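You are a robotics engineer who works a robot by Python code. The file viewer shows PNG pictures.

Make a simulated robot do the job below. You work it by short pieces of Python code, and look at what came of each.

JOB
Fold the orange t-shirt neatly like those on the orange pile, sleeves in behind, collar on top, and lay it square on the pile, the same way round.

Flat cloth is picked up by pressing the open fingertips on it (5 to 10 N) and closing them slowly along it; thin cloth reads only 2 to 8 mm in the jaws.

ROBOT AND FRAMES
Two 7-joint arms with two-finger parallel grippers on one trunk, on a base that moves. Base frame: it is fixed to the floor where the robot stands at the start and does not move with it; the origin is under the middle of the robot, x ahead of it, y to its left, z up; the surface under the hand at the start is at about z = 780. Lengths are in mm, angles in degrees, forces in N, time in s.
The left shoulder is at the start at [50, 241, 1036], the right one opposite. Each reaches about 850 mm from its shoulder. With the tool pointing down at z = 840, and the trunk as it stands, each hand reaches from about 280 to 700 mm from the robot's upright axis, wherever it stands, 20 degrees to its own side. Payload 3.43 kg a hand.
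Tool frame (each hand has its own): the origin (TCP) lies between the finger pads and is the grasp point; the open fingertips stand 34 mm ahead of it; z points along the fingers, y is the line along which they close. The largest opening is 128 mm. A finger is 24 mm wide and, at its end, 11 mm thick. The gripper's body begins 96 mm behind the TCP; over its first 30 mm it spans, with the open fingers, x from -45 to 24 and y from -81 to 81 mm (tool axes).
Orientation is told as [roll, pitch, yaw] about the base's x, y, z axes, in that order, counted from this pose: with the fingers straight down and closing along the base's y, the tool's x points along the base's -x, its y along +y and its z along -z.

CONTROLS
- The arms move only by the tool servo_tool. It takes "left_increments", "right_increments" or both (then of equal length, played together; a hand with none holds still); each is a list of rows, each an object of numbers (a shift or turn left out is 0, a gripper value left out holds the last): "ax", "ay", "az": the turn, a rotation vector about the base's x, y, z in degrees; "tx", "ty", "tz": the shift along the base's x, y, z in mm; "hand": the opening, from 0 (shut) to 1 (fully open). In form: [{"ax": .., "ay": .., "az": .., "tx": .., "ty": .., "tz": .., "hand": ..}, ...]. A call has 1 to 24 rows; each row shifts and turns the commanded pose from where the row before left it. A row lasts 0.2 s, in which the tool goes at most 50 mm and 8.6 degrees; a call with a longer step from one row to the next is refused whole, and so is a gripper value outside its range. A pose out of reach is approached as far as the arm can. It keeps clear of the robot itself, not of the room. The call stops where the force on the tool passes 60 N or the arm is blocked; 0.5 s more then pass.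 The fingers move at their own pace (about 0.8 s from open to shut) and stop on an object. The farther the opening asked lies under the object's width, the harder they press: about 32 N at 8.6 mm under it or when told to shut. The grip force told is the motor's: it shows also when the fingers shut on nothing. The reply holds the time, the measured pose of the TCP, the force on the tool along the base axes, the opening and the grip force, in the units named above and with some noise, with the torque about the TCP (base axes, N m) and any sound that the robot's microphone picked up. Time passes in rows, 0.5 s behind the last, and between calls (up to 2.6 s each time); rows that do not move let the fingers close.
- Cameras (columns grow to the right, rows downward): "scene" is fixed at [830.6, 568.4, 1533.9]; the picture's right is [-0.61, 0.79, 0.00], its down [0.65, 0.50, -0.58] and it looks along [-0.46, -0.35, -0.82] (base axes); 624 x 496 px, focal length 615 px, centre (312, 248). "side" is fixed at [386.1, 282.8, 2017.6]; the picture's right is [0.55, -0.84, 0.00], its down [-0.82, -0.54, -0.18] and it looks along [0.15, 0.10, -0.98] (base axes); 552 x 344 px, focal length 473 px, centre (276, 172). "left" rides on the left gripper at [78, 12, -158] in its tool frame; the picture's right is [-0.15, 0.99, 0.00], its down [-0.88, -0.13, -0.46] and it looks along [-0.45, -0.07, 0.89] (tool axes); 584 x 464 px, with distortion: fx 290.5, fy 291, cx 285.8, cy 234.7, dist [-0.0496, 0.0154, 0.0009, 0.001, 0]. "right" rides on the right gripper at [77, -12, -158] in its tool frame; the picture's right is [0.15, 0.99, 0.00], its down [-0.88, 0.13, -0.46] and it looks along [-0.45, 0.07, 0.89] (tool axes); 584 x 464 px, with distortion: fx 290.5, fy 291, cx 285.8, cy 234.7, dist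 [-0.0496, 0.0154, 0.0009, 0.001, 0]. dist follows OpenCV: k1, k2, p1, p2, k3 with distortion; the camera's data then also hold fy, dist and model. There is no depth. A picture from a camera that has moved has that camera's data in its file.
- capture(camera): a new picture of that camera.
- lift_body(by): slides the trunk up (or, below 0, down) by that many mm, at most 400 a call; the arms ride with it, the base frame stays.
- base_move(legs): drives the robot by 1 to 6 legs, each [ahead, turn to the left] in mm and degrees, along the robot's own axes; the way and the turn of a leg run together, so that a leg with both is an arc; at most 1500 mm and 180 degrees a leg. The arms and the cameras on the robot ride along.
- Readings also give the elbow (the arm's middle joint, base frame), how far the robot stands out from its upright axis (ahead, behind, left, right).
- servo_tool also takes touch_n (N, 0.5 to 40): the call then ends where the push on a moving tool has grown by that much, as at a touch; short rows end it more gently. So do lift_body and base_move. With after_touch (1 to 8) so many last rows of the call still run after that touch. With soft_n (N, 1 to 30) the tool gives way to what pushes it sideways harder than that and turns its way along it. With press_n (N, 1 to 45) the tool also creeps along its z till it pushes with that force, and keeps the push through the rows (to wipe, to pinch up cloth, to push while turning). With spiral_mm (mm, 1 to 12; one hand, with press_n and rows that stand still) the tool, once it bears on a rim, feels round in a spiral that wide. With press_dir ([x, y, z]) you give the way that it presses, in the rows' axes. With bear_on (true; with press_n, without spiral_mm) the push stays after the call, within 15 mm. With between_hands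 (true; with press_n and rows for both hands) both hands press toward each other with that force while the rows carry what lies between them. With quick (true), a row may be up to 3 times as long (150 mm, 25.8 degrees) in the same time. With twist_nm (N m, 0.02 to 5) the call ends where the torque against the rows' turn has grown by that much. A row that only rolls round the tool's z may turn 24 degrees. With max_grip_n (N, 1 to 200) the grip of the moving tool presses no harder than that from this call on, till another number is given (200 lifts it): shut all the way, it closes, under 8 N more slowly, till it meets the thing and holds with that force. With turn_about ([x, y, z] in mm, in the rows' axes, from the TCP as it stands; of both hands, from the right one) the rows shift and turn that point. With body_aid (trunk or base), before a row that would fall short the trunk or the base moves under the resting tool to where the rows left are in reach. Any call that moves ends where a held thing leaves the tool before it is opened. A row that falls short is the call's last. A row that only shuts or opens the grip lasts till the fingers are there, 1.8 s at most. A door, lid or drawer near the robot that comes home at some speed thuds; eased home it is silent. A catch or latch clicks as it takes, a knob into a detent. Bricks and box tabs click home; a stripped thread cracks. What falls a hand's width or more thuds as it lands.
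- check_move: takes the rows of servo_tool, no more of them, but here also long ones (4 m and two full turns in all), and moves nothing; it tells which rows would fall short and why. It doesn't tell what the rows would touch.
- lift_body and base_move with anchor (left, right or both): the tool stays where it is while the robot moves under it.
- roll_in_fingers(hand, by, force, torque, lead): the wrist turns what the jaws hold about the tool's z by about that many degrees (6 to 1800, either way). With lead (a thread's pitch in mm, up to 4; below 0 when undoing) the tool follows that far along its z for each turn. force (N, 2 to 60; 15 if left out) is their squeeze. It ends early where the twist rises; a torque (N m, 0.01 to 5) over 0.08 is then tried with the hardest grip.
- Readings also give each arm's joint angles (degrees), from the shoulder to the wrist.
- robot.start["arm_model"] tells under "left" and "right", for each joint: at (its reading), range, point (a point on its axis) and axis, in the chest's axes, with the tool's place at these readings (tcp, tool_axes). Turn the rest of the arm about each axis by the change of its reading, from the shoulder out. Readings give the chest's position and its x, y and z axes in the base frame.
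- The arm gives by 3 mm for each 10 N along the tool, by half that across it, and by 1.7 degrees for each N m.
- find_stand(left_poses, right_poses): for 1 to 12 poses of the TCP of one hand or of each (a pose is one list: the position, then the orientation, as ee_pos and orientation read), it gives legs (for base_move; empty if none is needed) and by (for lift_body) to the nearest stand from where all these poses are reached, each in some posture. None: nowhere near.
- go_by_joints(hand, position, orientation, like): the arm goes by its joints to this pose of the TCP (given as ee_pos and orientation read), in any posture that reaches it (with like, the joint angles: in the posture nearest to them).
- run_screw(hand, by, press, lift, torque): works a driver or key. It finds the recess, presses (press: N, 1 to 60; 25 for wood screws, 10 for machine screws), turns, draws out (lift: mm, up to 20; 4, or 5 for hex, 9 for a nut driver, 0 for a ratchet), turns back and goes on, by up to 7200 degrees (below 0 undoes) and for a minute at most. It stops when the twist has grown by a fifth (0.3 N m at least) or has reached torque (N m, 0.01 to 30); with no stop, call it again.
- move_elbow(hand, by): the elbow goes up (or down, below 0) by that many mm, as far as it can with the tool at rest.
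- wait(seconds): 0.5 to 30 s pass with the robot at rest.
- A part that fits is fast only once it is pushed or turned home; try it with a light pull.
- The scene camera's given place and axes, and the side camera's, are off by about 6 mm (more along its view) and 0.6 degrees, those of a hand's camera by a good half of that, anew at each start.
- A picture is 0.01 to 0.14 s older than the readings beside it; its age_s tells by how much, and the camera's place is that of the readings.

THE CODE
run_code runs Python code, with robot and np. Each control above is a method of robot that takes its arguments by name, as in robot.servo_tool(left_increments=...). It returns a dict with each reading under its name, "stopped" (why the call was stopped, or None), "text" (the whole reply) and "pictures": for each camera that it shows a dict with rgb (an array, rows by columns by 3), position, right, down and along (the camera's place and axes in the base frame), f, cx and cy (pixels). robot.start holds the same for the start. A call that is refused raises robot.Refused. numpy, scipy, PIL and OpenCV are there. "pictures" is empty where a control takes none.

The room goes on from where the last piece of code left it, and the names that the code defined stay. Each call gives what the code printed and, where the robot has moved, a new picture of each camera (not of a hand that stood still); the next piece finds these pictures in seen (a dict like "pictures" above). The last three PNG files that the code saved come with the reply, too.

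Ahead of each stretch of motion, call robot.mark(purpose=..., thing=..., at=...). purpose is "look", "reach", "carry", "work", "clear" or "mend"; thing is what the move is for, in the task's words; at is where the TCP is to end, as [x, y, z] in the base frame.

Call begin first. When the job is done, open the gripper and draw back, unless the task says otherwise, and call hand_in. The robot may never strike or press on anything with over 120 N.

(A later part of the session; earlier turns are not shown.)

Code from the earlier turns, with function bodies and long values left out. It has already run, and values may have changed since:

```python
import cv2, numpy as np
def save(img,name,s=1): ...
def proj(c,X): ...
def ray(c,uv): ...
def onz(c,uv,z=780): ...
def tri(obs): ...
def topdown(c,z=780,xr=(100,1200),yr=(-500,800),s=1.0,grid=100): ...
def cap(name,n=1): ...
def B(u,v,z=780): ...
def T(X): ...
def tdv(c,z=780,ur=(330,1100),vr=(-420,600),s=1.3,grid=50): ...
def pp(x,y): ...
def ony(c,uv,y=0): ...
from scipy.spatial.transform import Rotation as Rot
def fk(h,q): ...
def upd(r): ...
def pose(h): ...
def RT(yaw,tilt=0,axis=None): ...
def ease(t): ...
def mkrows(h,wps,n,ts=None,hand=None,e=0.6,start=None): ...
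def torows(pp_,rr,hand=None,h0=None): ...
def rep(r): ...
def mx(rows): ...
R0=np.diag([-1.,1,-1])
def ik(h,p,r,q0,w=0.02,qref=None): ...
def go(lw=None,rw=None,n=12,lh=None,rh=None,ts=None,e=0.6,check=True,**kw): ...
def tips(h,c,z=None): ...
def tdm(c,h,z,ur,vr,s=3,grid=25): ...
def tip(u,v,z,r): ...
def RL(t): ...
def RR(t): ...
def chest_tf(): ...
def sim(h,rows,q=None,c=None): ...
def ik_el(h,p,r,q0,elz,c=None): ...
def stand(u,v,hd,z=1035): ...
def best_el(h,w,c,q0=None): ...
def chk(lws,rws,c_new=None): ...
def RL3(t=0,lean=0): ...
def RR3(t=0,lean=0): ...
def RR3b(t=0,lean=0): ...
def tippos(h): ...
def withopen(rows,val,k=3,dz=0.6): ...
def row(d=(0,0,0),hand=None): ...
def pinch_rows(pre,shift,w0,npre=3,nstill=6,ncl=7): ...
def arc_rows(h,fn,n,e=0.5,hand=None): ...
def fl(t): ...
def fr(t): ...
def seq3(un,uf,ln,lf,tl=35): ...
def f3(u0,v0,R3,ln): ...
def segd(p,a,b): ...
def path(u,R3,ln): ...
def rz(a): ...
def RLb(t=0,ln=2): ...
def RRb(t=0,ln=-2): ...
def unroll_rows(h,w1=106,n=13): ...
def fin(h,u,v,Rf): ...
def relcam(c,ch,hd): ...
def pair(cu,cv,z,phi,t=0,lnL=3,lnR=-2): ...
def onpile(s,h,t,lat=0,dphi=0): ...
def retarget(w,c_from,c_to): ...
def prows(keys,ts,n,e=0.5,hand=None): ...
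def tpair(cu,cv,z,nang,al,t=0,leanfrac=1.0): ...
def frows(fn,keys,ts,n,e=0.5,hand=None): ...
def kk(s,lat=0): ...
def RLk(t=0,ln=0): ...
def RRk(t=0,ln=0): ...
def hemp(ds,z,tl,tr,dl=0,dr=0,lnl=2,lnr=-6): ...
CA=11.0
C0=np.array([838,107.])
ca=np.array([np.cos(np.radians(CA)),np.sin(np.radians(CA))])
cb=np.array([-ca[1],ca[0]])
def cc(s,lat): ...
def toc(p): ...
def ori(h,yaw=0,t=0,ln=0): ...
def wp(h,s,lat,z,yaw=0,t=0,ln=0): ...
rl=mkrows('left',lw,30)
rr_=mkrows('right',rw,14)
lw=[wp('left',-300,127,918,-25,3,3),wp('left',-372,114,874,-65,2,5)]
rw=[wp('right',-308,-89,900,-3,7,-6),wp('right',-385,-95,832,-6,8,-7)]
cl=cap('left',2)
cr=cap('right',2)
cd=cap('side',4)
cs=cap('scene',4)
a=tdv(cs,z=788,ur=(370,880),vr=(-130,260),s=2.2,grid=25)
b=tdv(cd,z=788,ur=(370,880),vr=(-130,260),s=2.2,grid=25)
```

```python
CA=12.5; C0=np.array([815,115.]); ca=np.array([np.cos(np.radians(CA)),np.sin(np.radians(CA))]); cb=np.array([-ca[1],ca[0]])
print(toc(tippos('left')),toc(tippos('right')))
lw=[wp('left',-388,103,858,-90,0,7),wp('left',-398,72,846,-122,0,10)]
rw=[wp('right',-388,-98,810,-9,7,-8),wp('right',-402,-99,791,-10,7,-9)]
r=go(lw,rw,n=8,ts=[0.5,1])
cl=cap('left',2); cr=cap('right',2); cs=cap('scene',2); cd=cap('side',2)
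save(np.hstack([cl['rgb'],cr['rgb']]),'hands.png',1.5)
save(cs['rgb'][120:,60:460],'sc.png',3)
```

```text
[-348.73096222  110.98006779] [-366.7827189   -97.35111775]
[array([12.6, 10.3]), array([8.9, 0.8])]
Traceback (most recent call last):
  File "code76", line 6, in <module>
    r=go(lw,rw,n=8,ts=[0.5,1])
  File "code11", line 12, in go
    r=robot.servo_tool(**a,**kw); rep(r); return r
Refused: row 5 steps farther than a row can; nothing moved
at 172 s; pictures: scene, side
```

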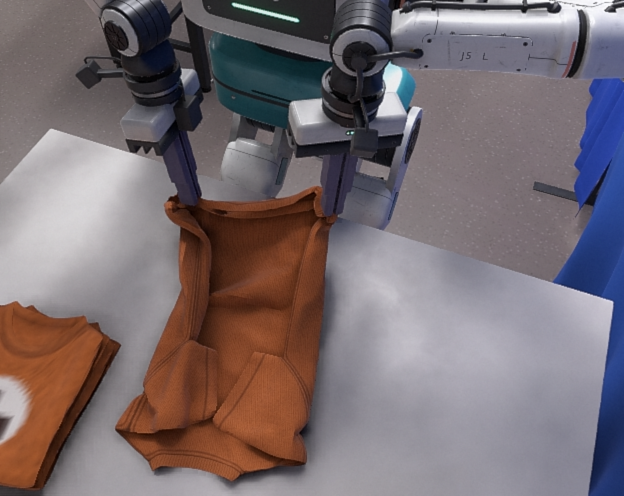

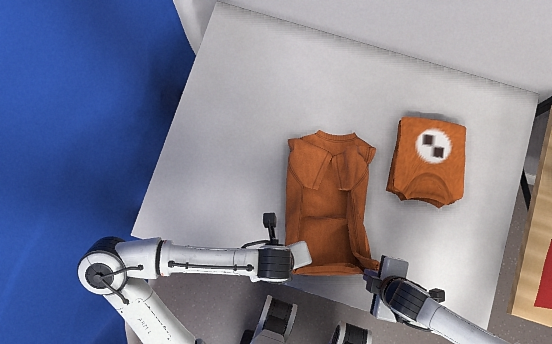

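```python
lw=[wp('left',-375,103,857,-90,0,7),wp('left',-390,72,843,-122,0,10)]
rw=[wp('right',-382,-98,810,-9,7,-8),wp('right',-396,-99,791,-10,7,-9)]
r=go(lw,rw,n=11,ts=[0.45,1],e=0.4)
cl=cap('left',2); cr=cap('right',2); cs=cap('scene',2); cd=cap('side',2)
save(np.hstack([cl['rgb'],cr['rgb']]),'hands.png',1.5)
save(cs['rgb'][120:,60:460],'sc.png',3)
```

```text
[array([7. , 6.3]), array([5.8, 0.6])]
stopped: None | base [119.9, 11.4, 15.0] chest [121.4, 13.5, 1035.5]
left uvz [417.6 106.3 876.4] ori [8.6, 5.2, 177.0] F [-0.3, 1.3, -0.7] w 2.7 g 4.4 elbow [ 368.  443. 1130.] q [117.2, 50.4, -100.4, 137.8, 108.1, -74.8, -113.4]
right uvz [447.5 -73.6 824.6] ori [-5.5, -10.2, 109.5] F [1.5, -0.1, 0.8] w 3.0 g 10.0 elbow [ 371. -330. 1260.] q [140.3, 14.7, -134.3, 129.0, -62.2, 34.0, 170.4]
at 175 s; pictures: scene, right, left, side, hands.png, sc.png
```

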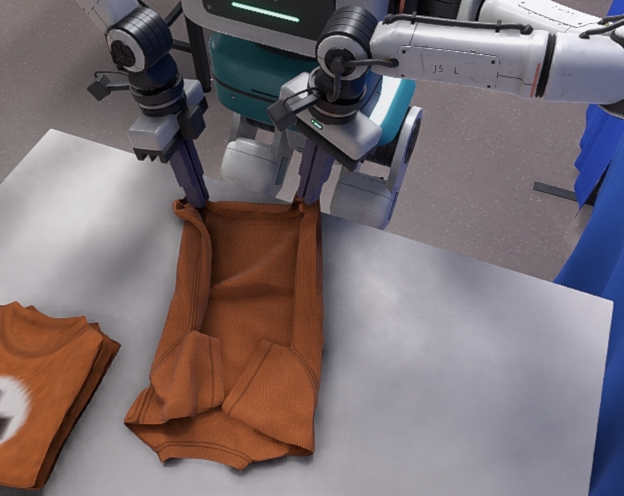

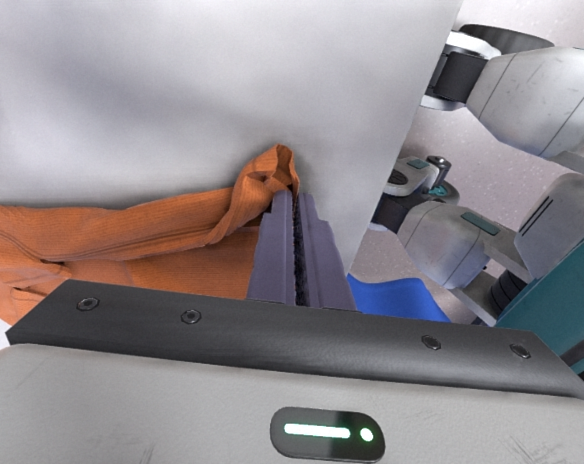

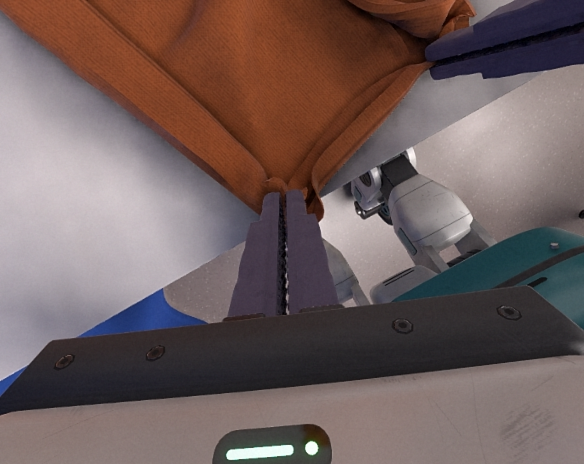

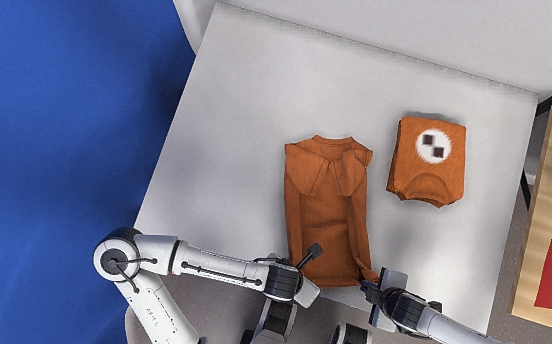

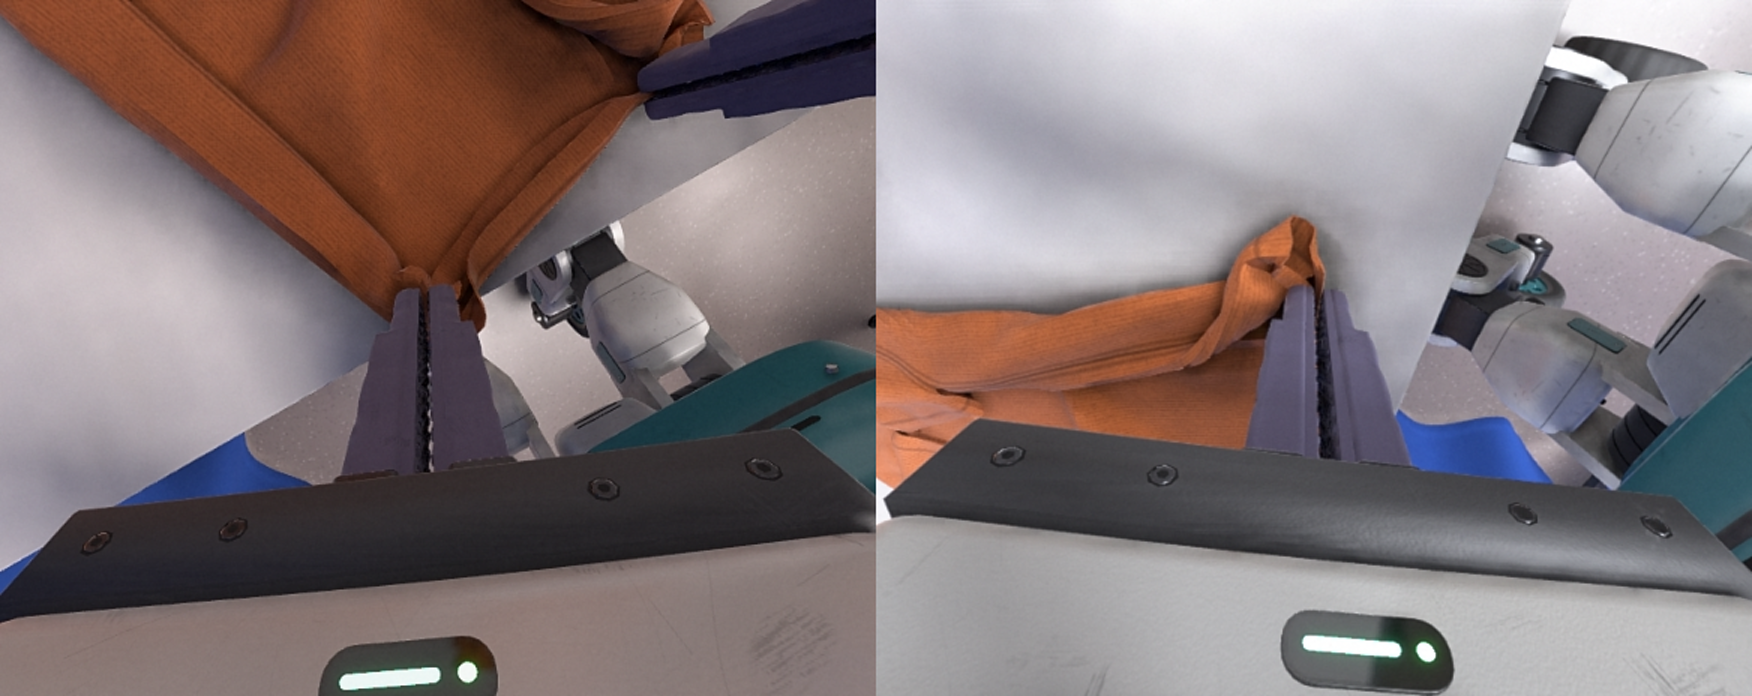

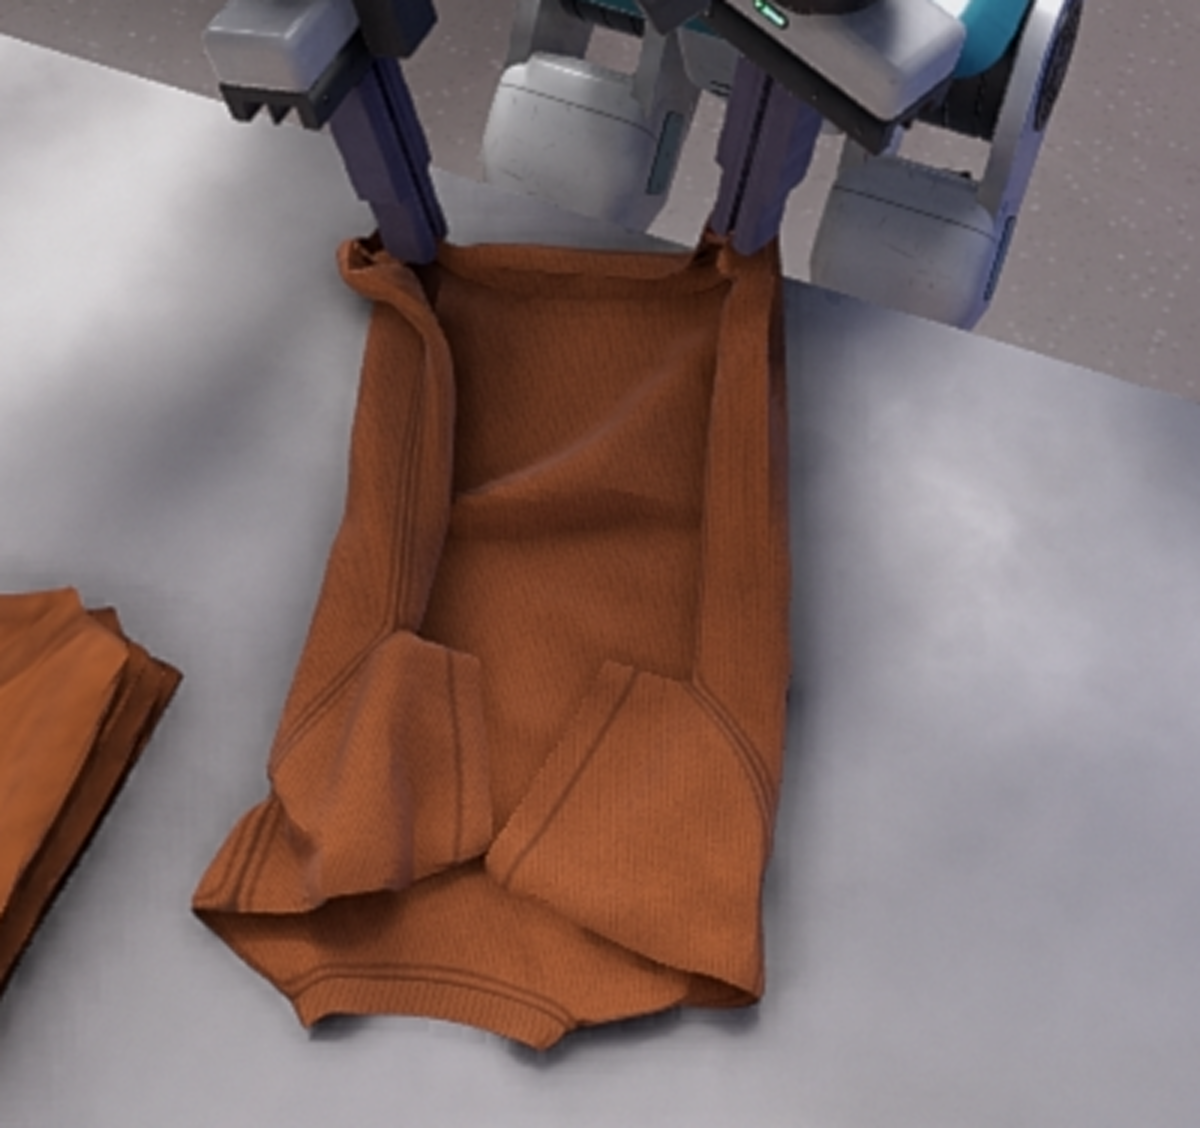

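```python
cd=cap('side',4); cs=cap('scene',4)
a=tdv(cs,z=788,ur=(350,860),vr=(-130,260),s=2.2,grid=25); b=tdv(cd,z=788,ur=(350,860),vr=(-130,260),s=2.2,grid=25)
save(np.hstack([a,b]),'td.png')
a=tdm(cl,['left'],788,(350,600),(-130,160),3); b=tdm(cr,['right'],795,(350,600),(-130,160),3)
save(np.hstack([a,b]),'tdm.png')
print(tippos('left'),tippos('right'))
```

```text
[418.82393314 100.46633875 842.92064017] [450.33155889 -67.41447314 791.29140473]
at 175 s; pictures: td.png, tdm.png
```

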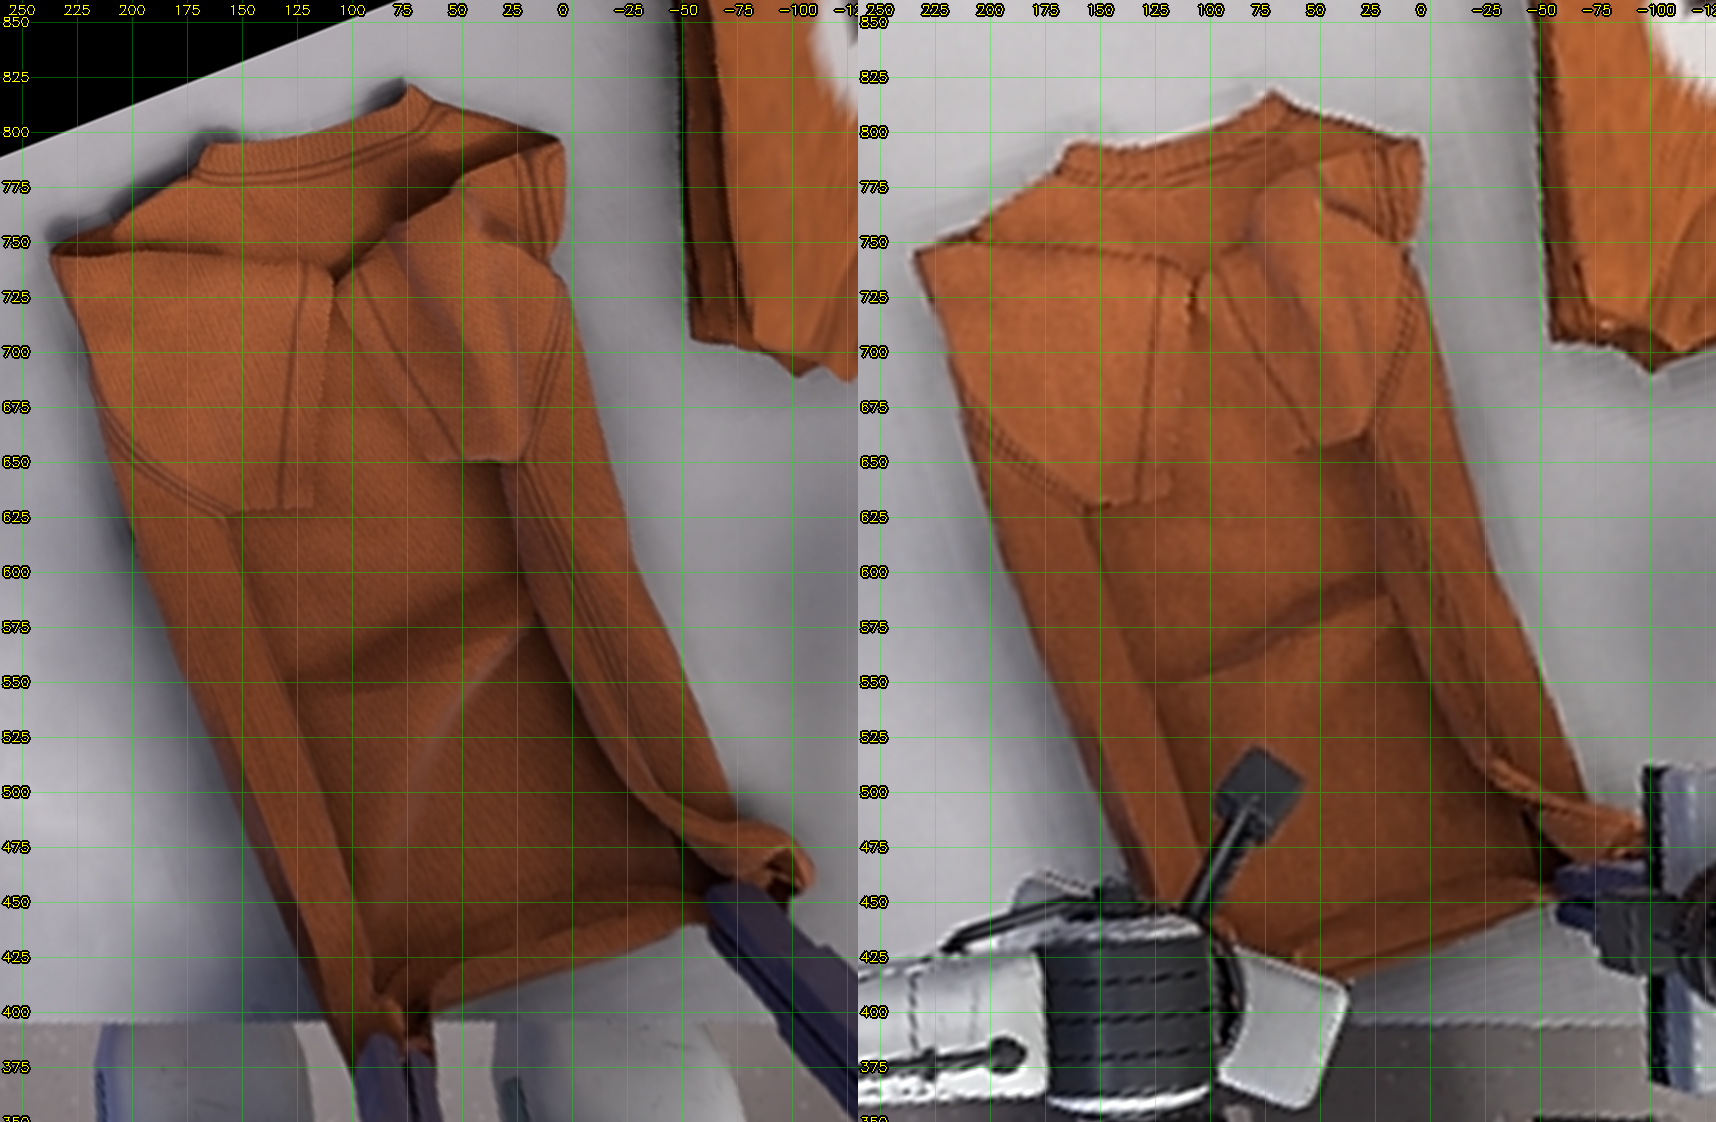

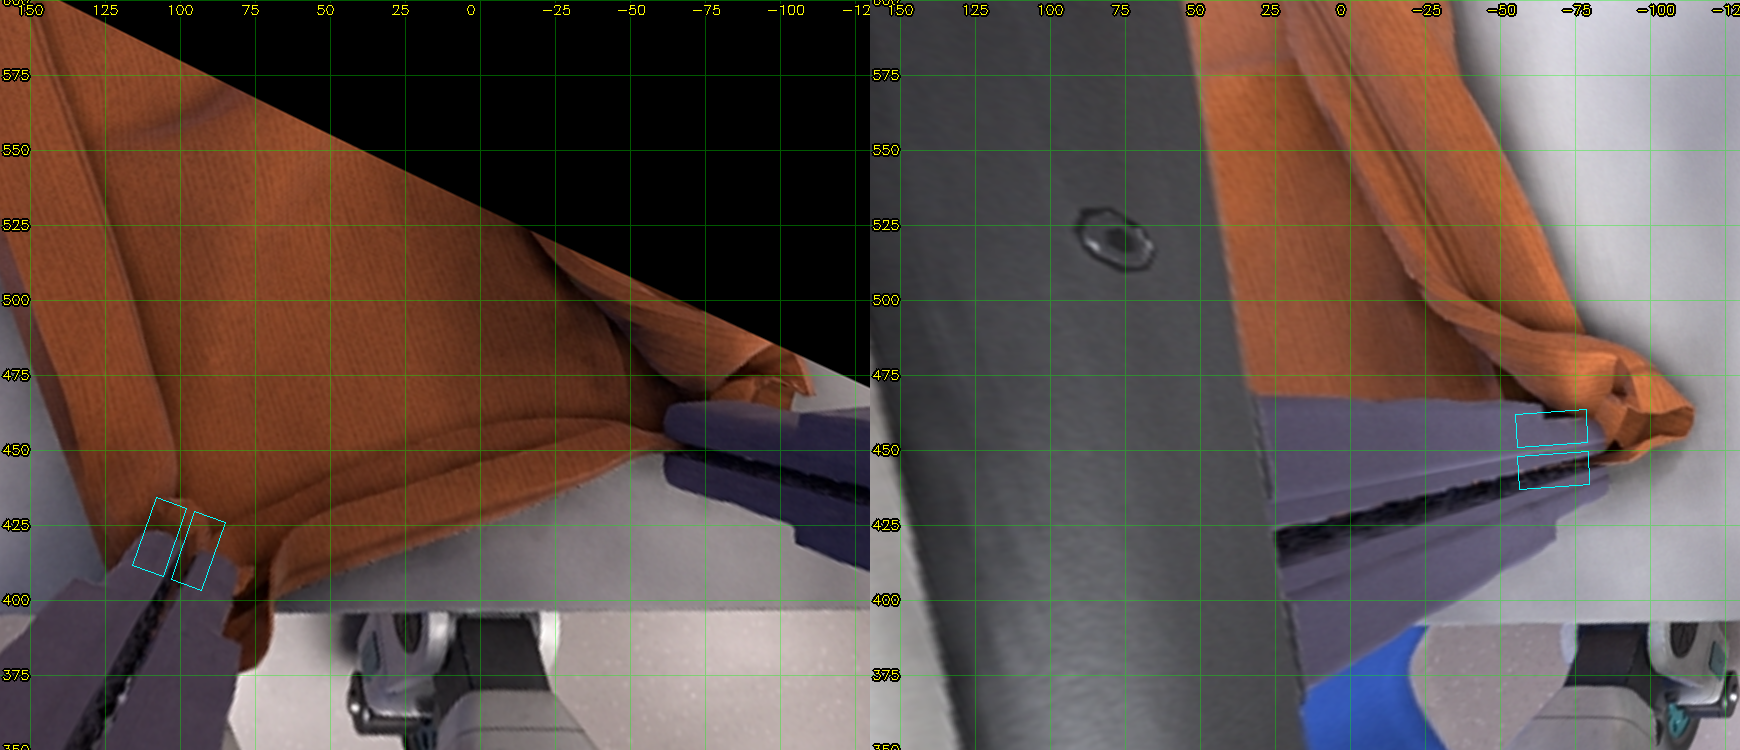

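```python
def setframe(u,v,a):
    global CA,C0,ca,cb
    CA=a; C0=np.array([u,v],float); ca=np.array([np.cos(np.radians(CA)),np.sin(np.radians(CA))]); cb=np.array([-ca[1],ca[0]])
setframe(801,120,15)
lw=[wp('left',-378,50,830,-147,0,12),wp('left',-382,22,803,-170,0,14)]
r=go(lw,None,n=9,e=0.4)
cl=cap('left',2); cr=cap('right',2); cs=cap('scene',2); cd=cap('side',2)
save(np.hstack([cl['rgb'],cr['rgb']]),'hands.png',1.5)
save(cs['rgb'][120:,60:460],'sc.png',3)
```

```text
[array([9.3, 6.1])]
stopped: None | base [119.9, 11.4, 15.0] chest [121.3, 13.4, 1034.4]
left uvz [424.   50.5 835.7] ori [2.4, 13.9, 131.1] F [-1.1, -0.4, -1.3] w 2.7 g 4.1 elbow [ 412.  403. 1112.] q [109.1, 40.4, -101.7, 136.5, 95.6, -67.0, -149.2]
right uvz [447.5 -73.6 824.7] ori [-5.5, -10.2, 109.5] F [0.8, 0.6, 1.5] w 3.0 g 10.3 elbow [ 370. -331. 1259.] q [140.3, 14.9, -134.1, 128.9, -62.0, 34.2, 170.3]
at 177 s; pictures: scene, left, side, hands.png, sc.png
```

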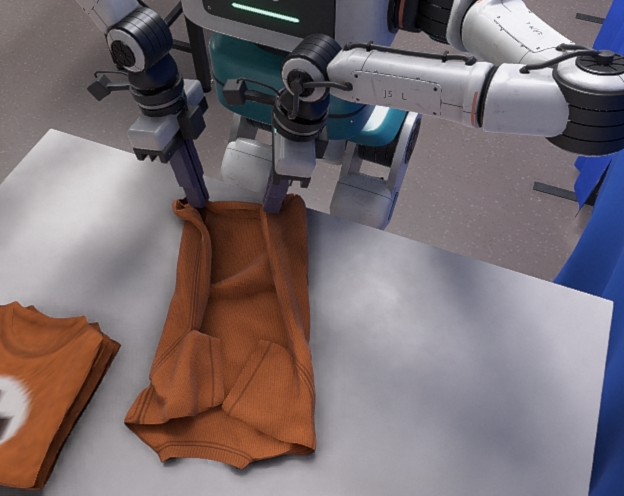

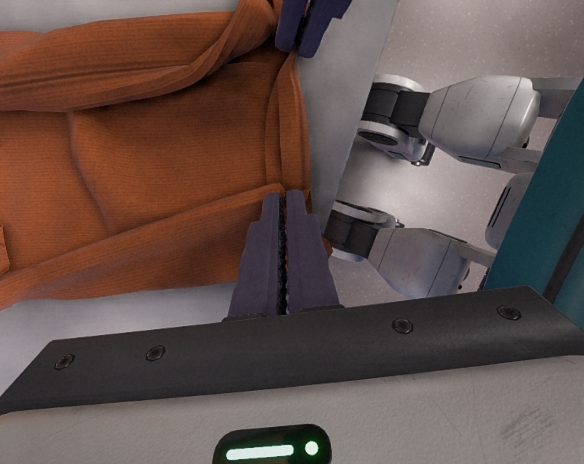

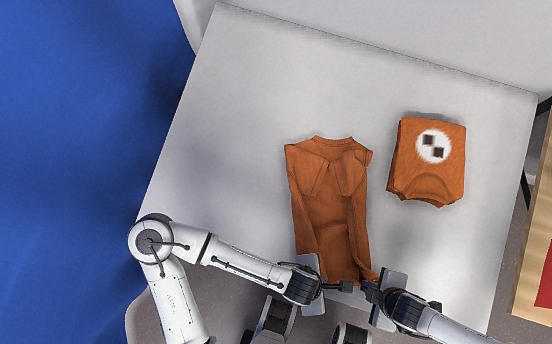

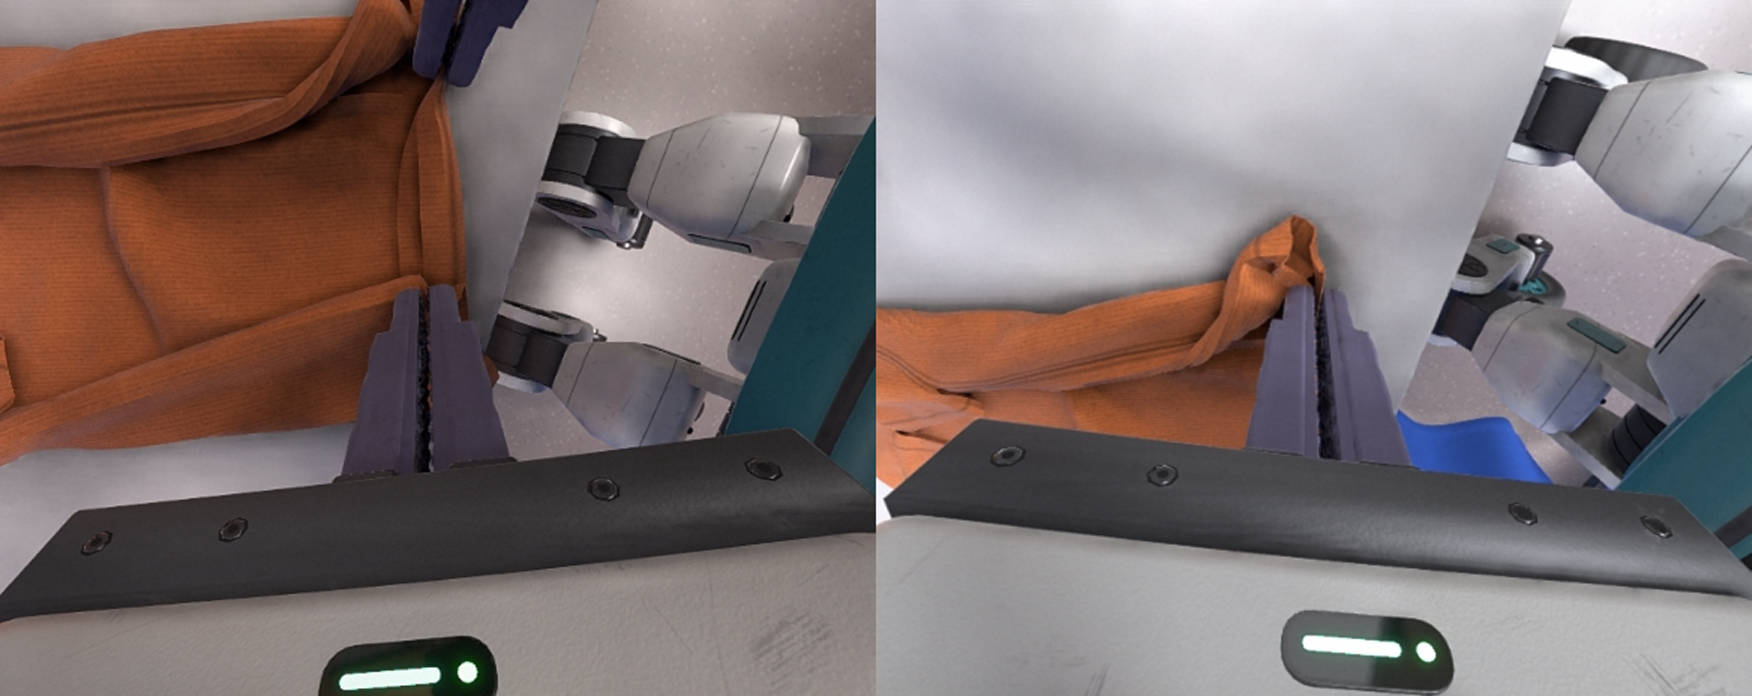

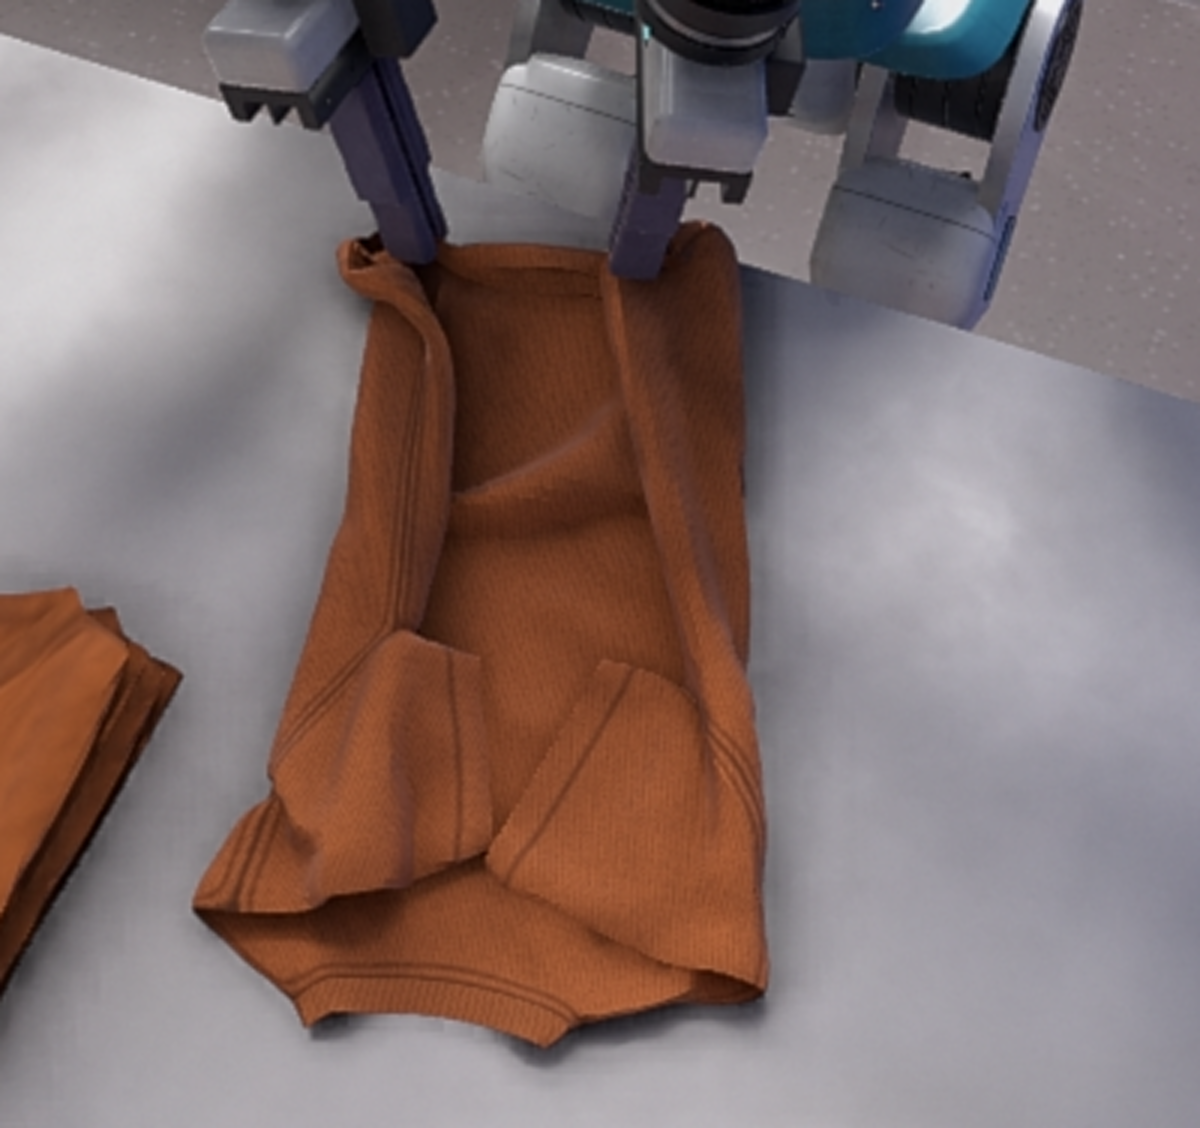

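```python
robot.mark(purpose='mend',thing='orange t-shirt: let go of the hem, reach for the left cuff',at=list(map(float,tip(674,124,830,ori('left',-110))[0])))
r=robot.servo_tool(left_increments=[row((0,0,0),0.16),row((0,0,1),0.26),row((0,0,3),0.28),row((0,0,8))],right_increments=[row((0,0,0),0.16),row((0,0,1),0.26),row((0,0,3),0.28),row((0,0,8))]); upd(r)
pl=tippos('left'); pr=tippos('right')
lw=[tip(pl[0]+4,pl[1]+4,850,ori('left',-165,0,12)),tip(560,95,880,ori('left',-135,0,5)),tip(674,124,838,ori('left',-110))]
rw=[tip(pr[0],pr[1],835,ori('right',-14,5,-8)),tip(pr[0]+4,pr[1]-6,862,ori('right',-25,2,-5)),tip(pr[0]+6,pr[1]-10,872,ori('right',-40,0,-3))]
r=go(lw,rw,n=14,ts=[0.22,0.6,1],e=0.4)
cl=cap('left',2); cr=cap('right',2); cs=cap('scene',3); cd=cap('side',2)
save(np.hstack([cl['rgb'],cr['rgb']]),'hands.png',1.5)
save(cs['rgb'][120:,60:460],'sc.png',3)
```

```text
[array([40.5,  6.9]), array([9.6, 3.1])]
stopped: None | base [119.9, 11.4, 15.0] chest [121.2, 13.3, 1034.7]
left uvz [673.5 123.9 871.4] ori [-0.1, -0.1, -169.1] F [-0.4, -0.4, -0.7] w 36.9 g 0.0 elbow [ 452.  326. 1123.] q [109.0, 24.2, -108.3, 72.9, 109.5, -85.8, -139.0]
right uvz [457.2 -79.3 906.4] ori [2.0, -2.4, 80.9] F [0.0, 0.1, -1.3] w 36.1 g 0.0 elbow [ 321. -305. 1301.] q [152.6, 10.1, -134.6, 116.3, -29.6, 52.6, 172.4]
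at 182 s; pictures: scene, right, left, side, hands.png, sc.png
```

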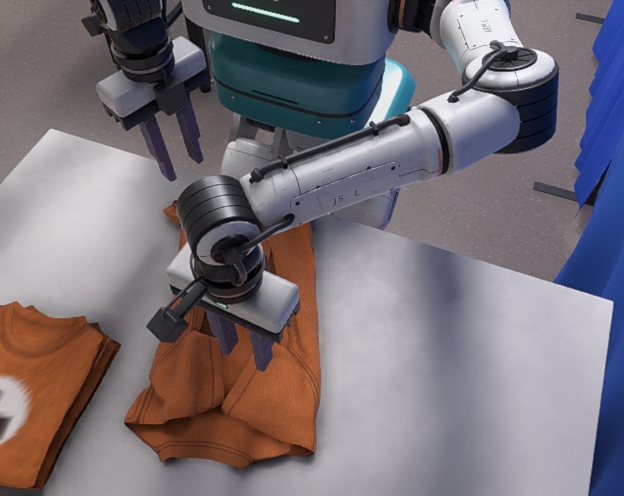

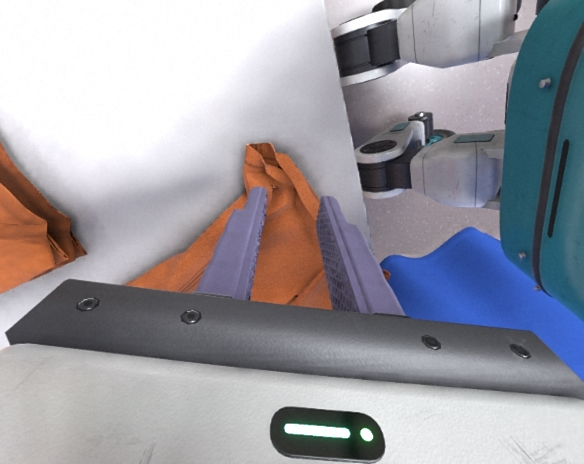

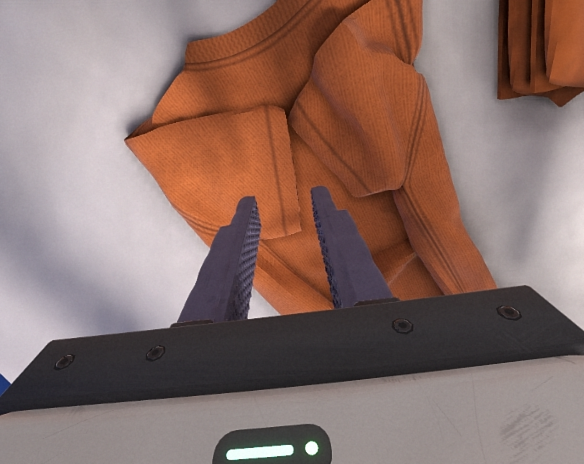

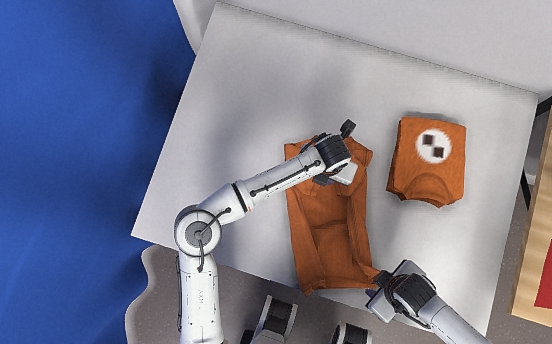

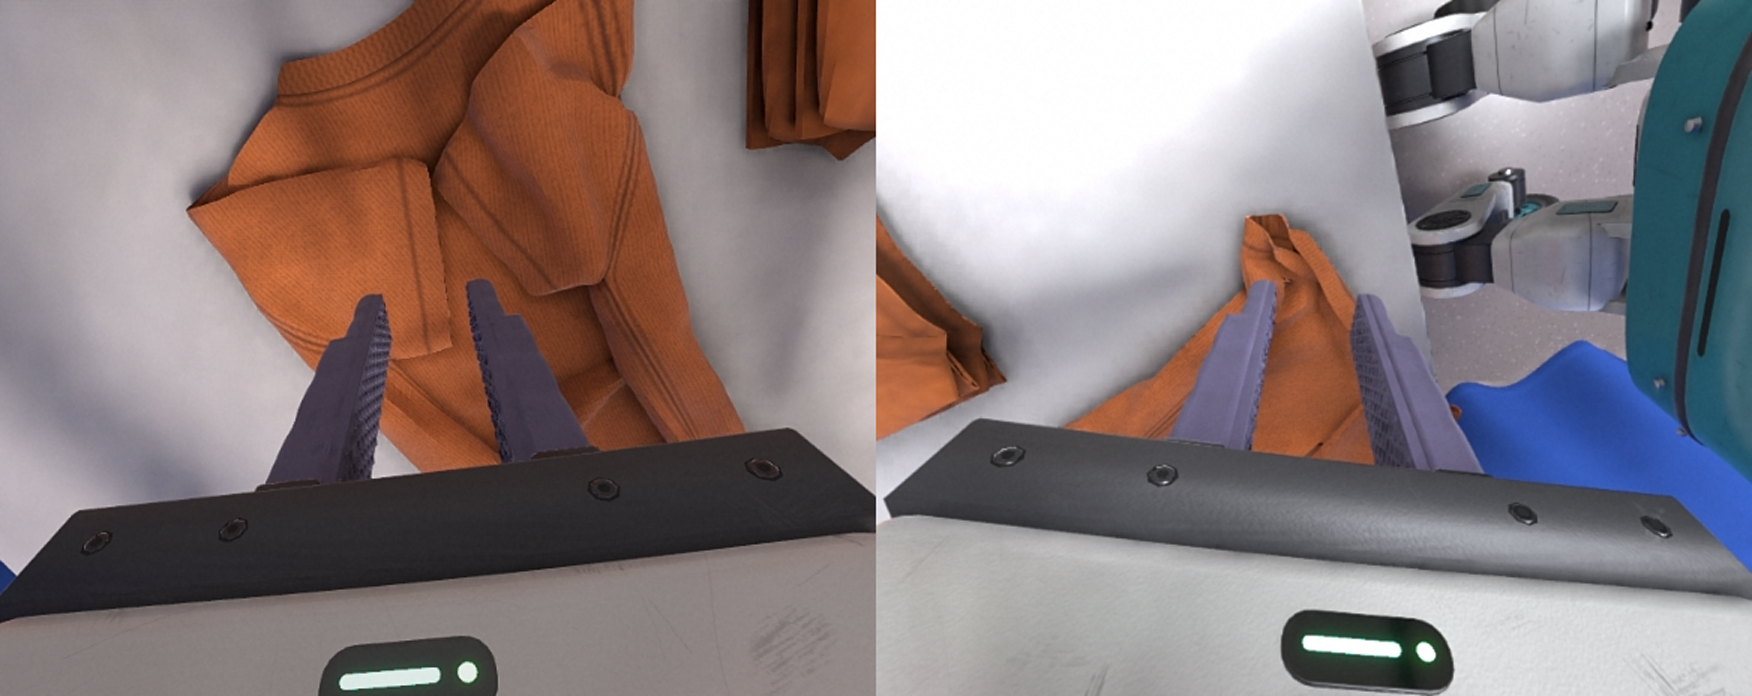

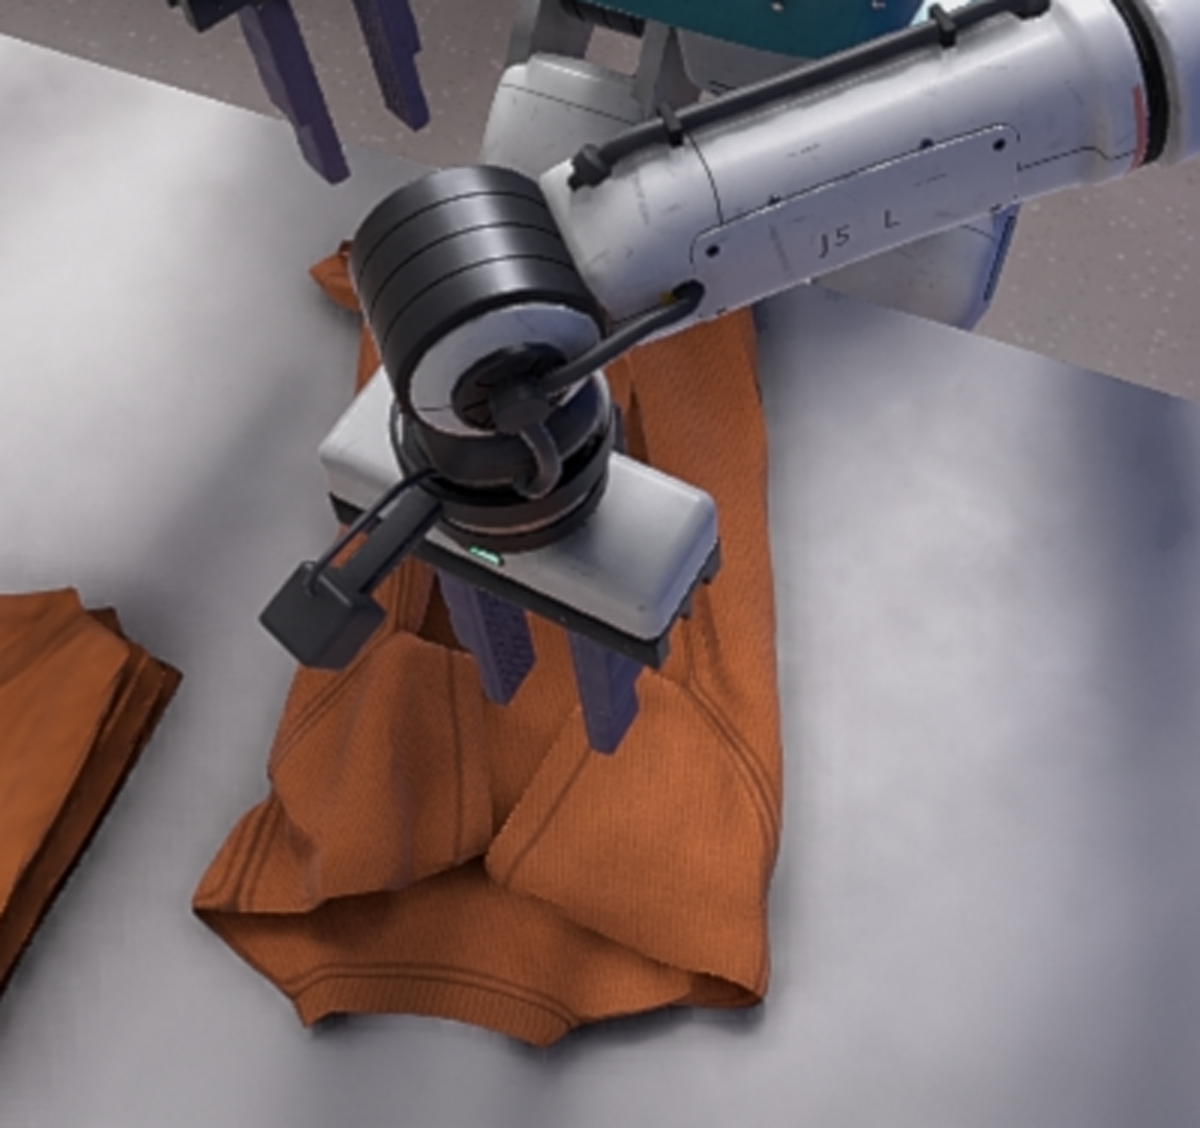

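```python
cl=cap('left',4); cs=cap('scene',4); cd=cap('side',4)
a=tdm(cl,['left'],790,(600,790),(0,200),4.4); b=tdv(cs,790,(600,790),(0,200),4.4,25)
save(np.hstack([a,b]),'tdm.png')
a=tdm(cr,['right'],790,(360,560),(-150,130),3); b=tdv(cd,790,(360,560),(-150,130),3,25)
save(np.hstack([a,b]),'td.png')
print(T(cl['position']),T(cs['position']),T(cr['position']))
```

```text
[ 750.12532337  105.22190477 1029.8       ] [ 954.54075162  319.1032333  1533.9       ] [ 437.08662741 -162.5633727  1060.2       ]
at 182 s; pictures: tdm.png, td.png
```

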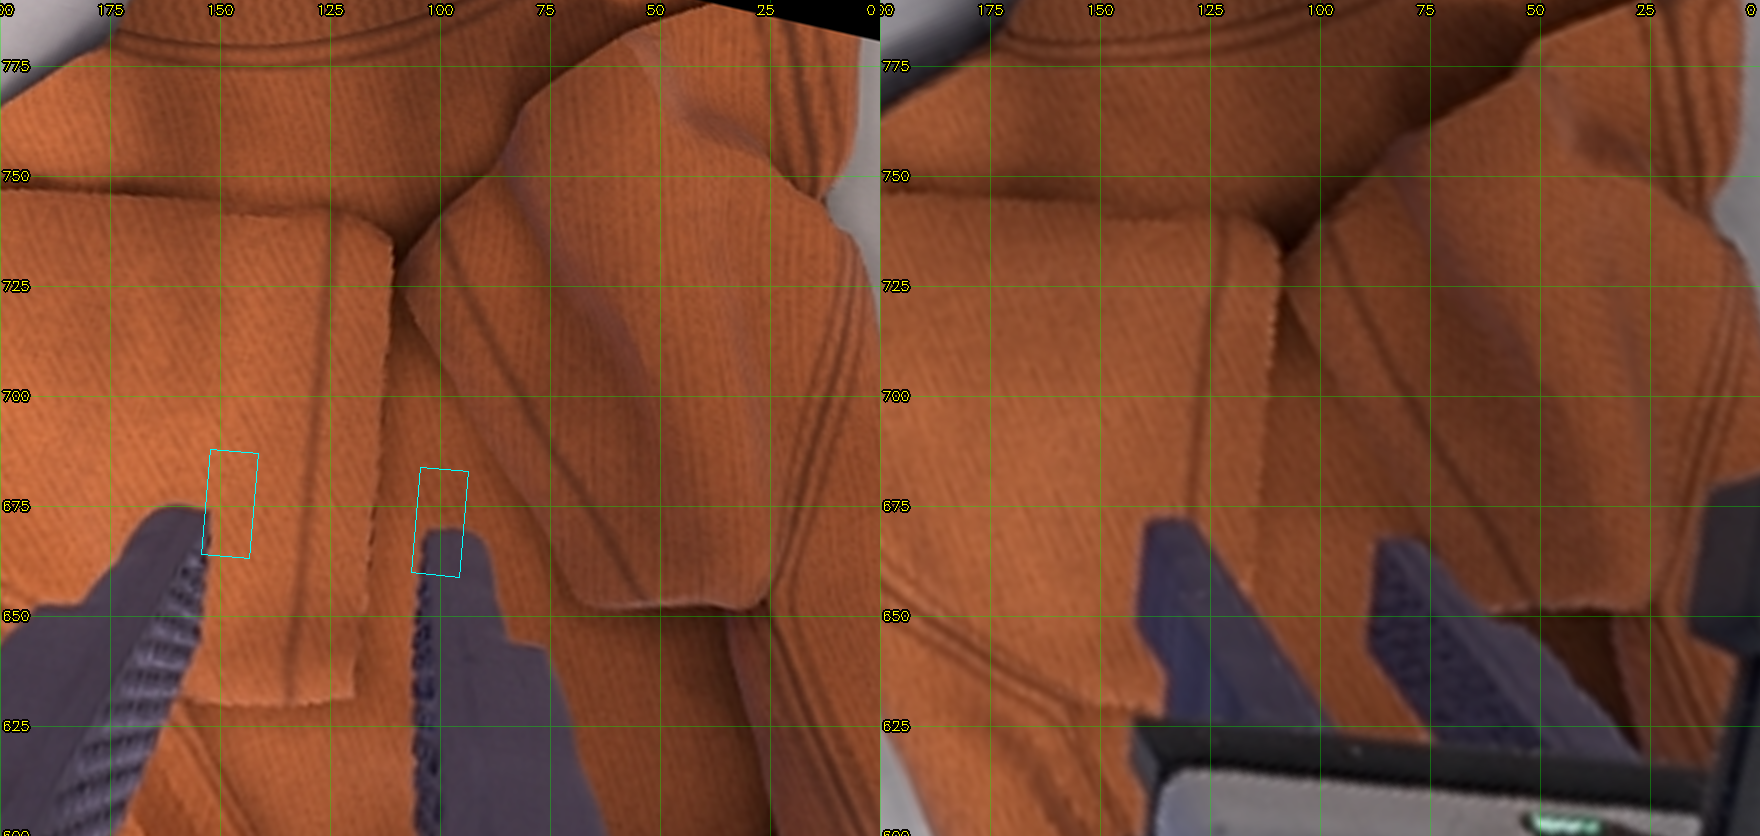

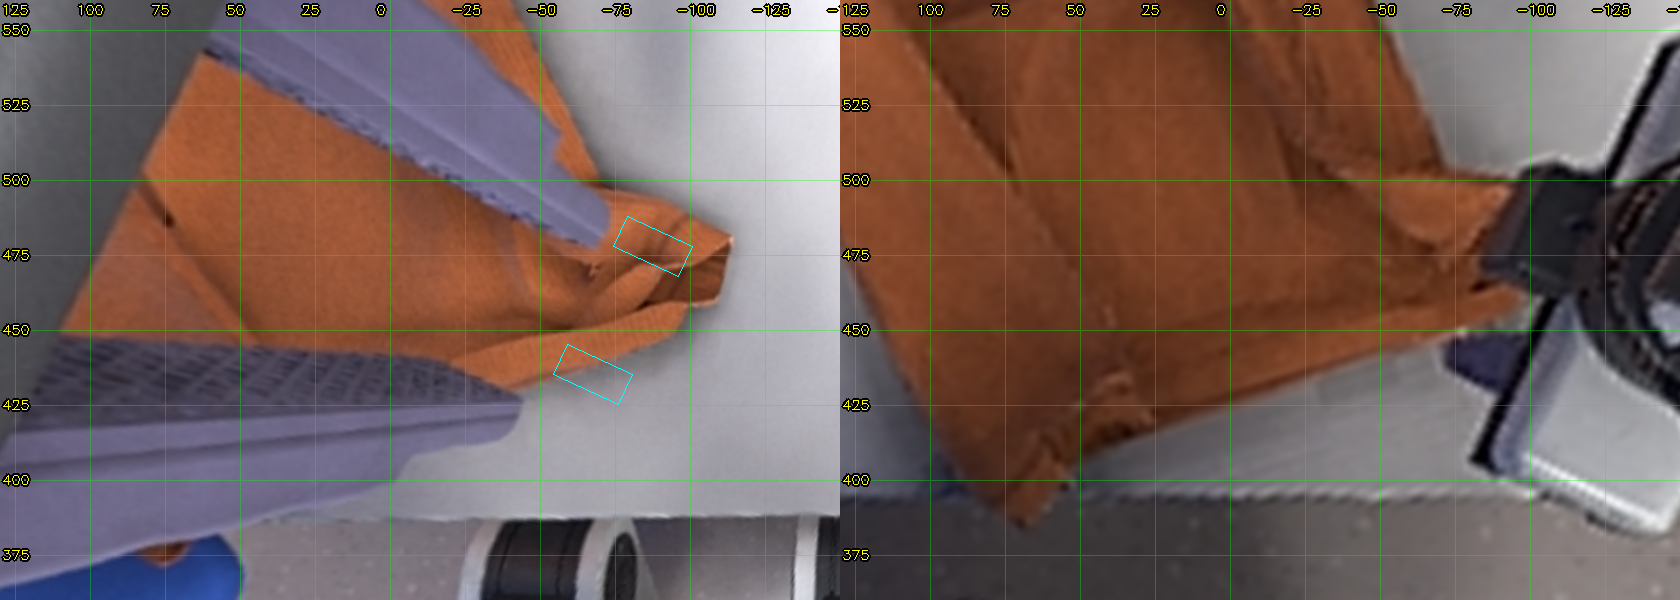

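```python
robot.mark(purpose='mend',thing='orange t-shirt: take the left cuff',at=list(map(float,tip(678,138,787.5,ori('left',-110))[0])))
r=go([tip(678,125,806,ori('left',-110)),tip(678,125,788.5,ori('left',-110))],None,n=6,lh=34/128)
print(tippos('left'))
cl=cap('left',3)
save(cl['rgb'][100:330,170:400],'l.png',4)
```

```text
[array([10.4,  0. ])]
stopped: None | base [119.9, 11.4, 15.0] chest [121.3, 13.3, 1034.7]
left uvz [678.6 125.2 822.6] ori [-0.1, 0.0, -169.1] F [0.3, 0.1, 0.4] w 33.8 g 0.0 elbow [ 459.  326. 1098.] q [103.8, 24.2, -109.0, 72.9, 106.0, -81.6, -138.8]
right uvz [457.3 -79.3 906.4] ori [2.0, -2.4, 80.9] F [0.0, 0.1, -1.4] w 36.1 g 0.1 elbow [ 321. -306. 1301.] q [152.5, 10.2, -134.5, 116.3, -29.7, 52.6, 172.5]
[678.5635323  125.25149355 788.60005178]
at 184 s; pictures: scene, left, side, l.png
```

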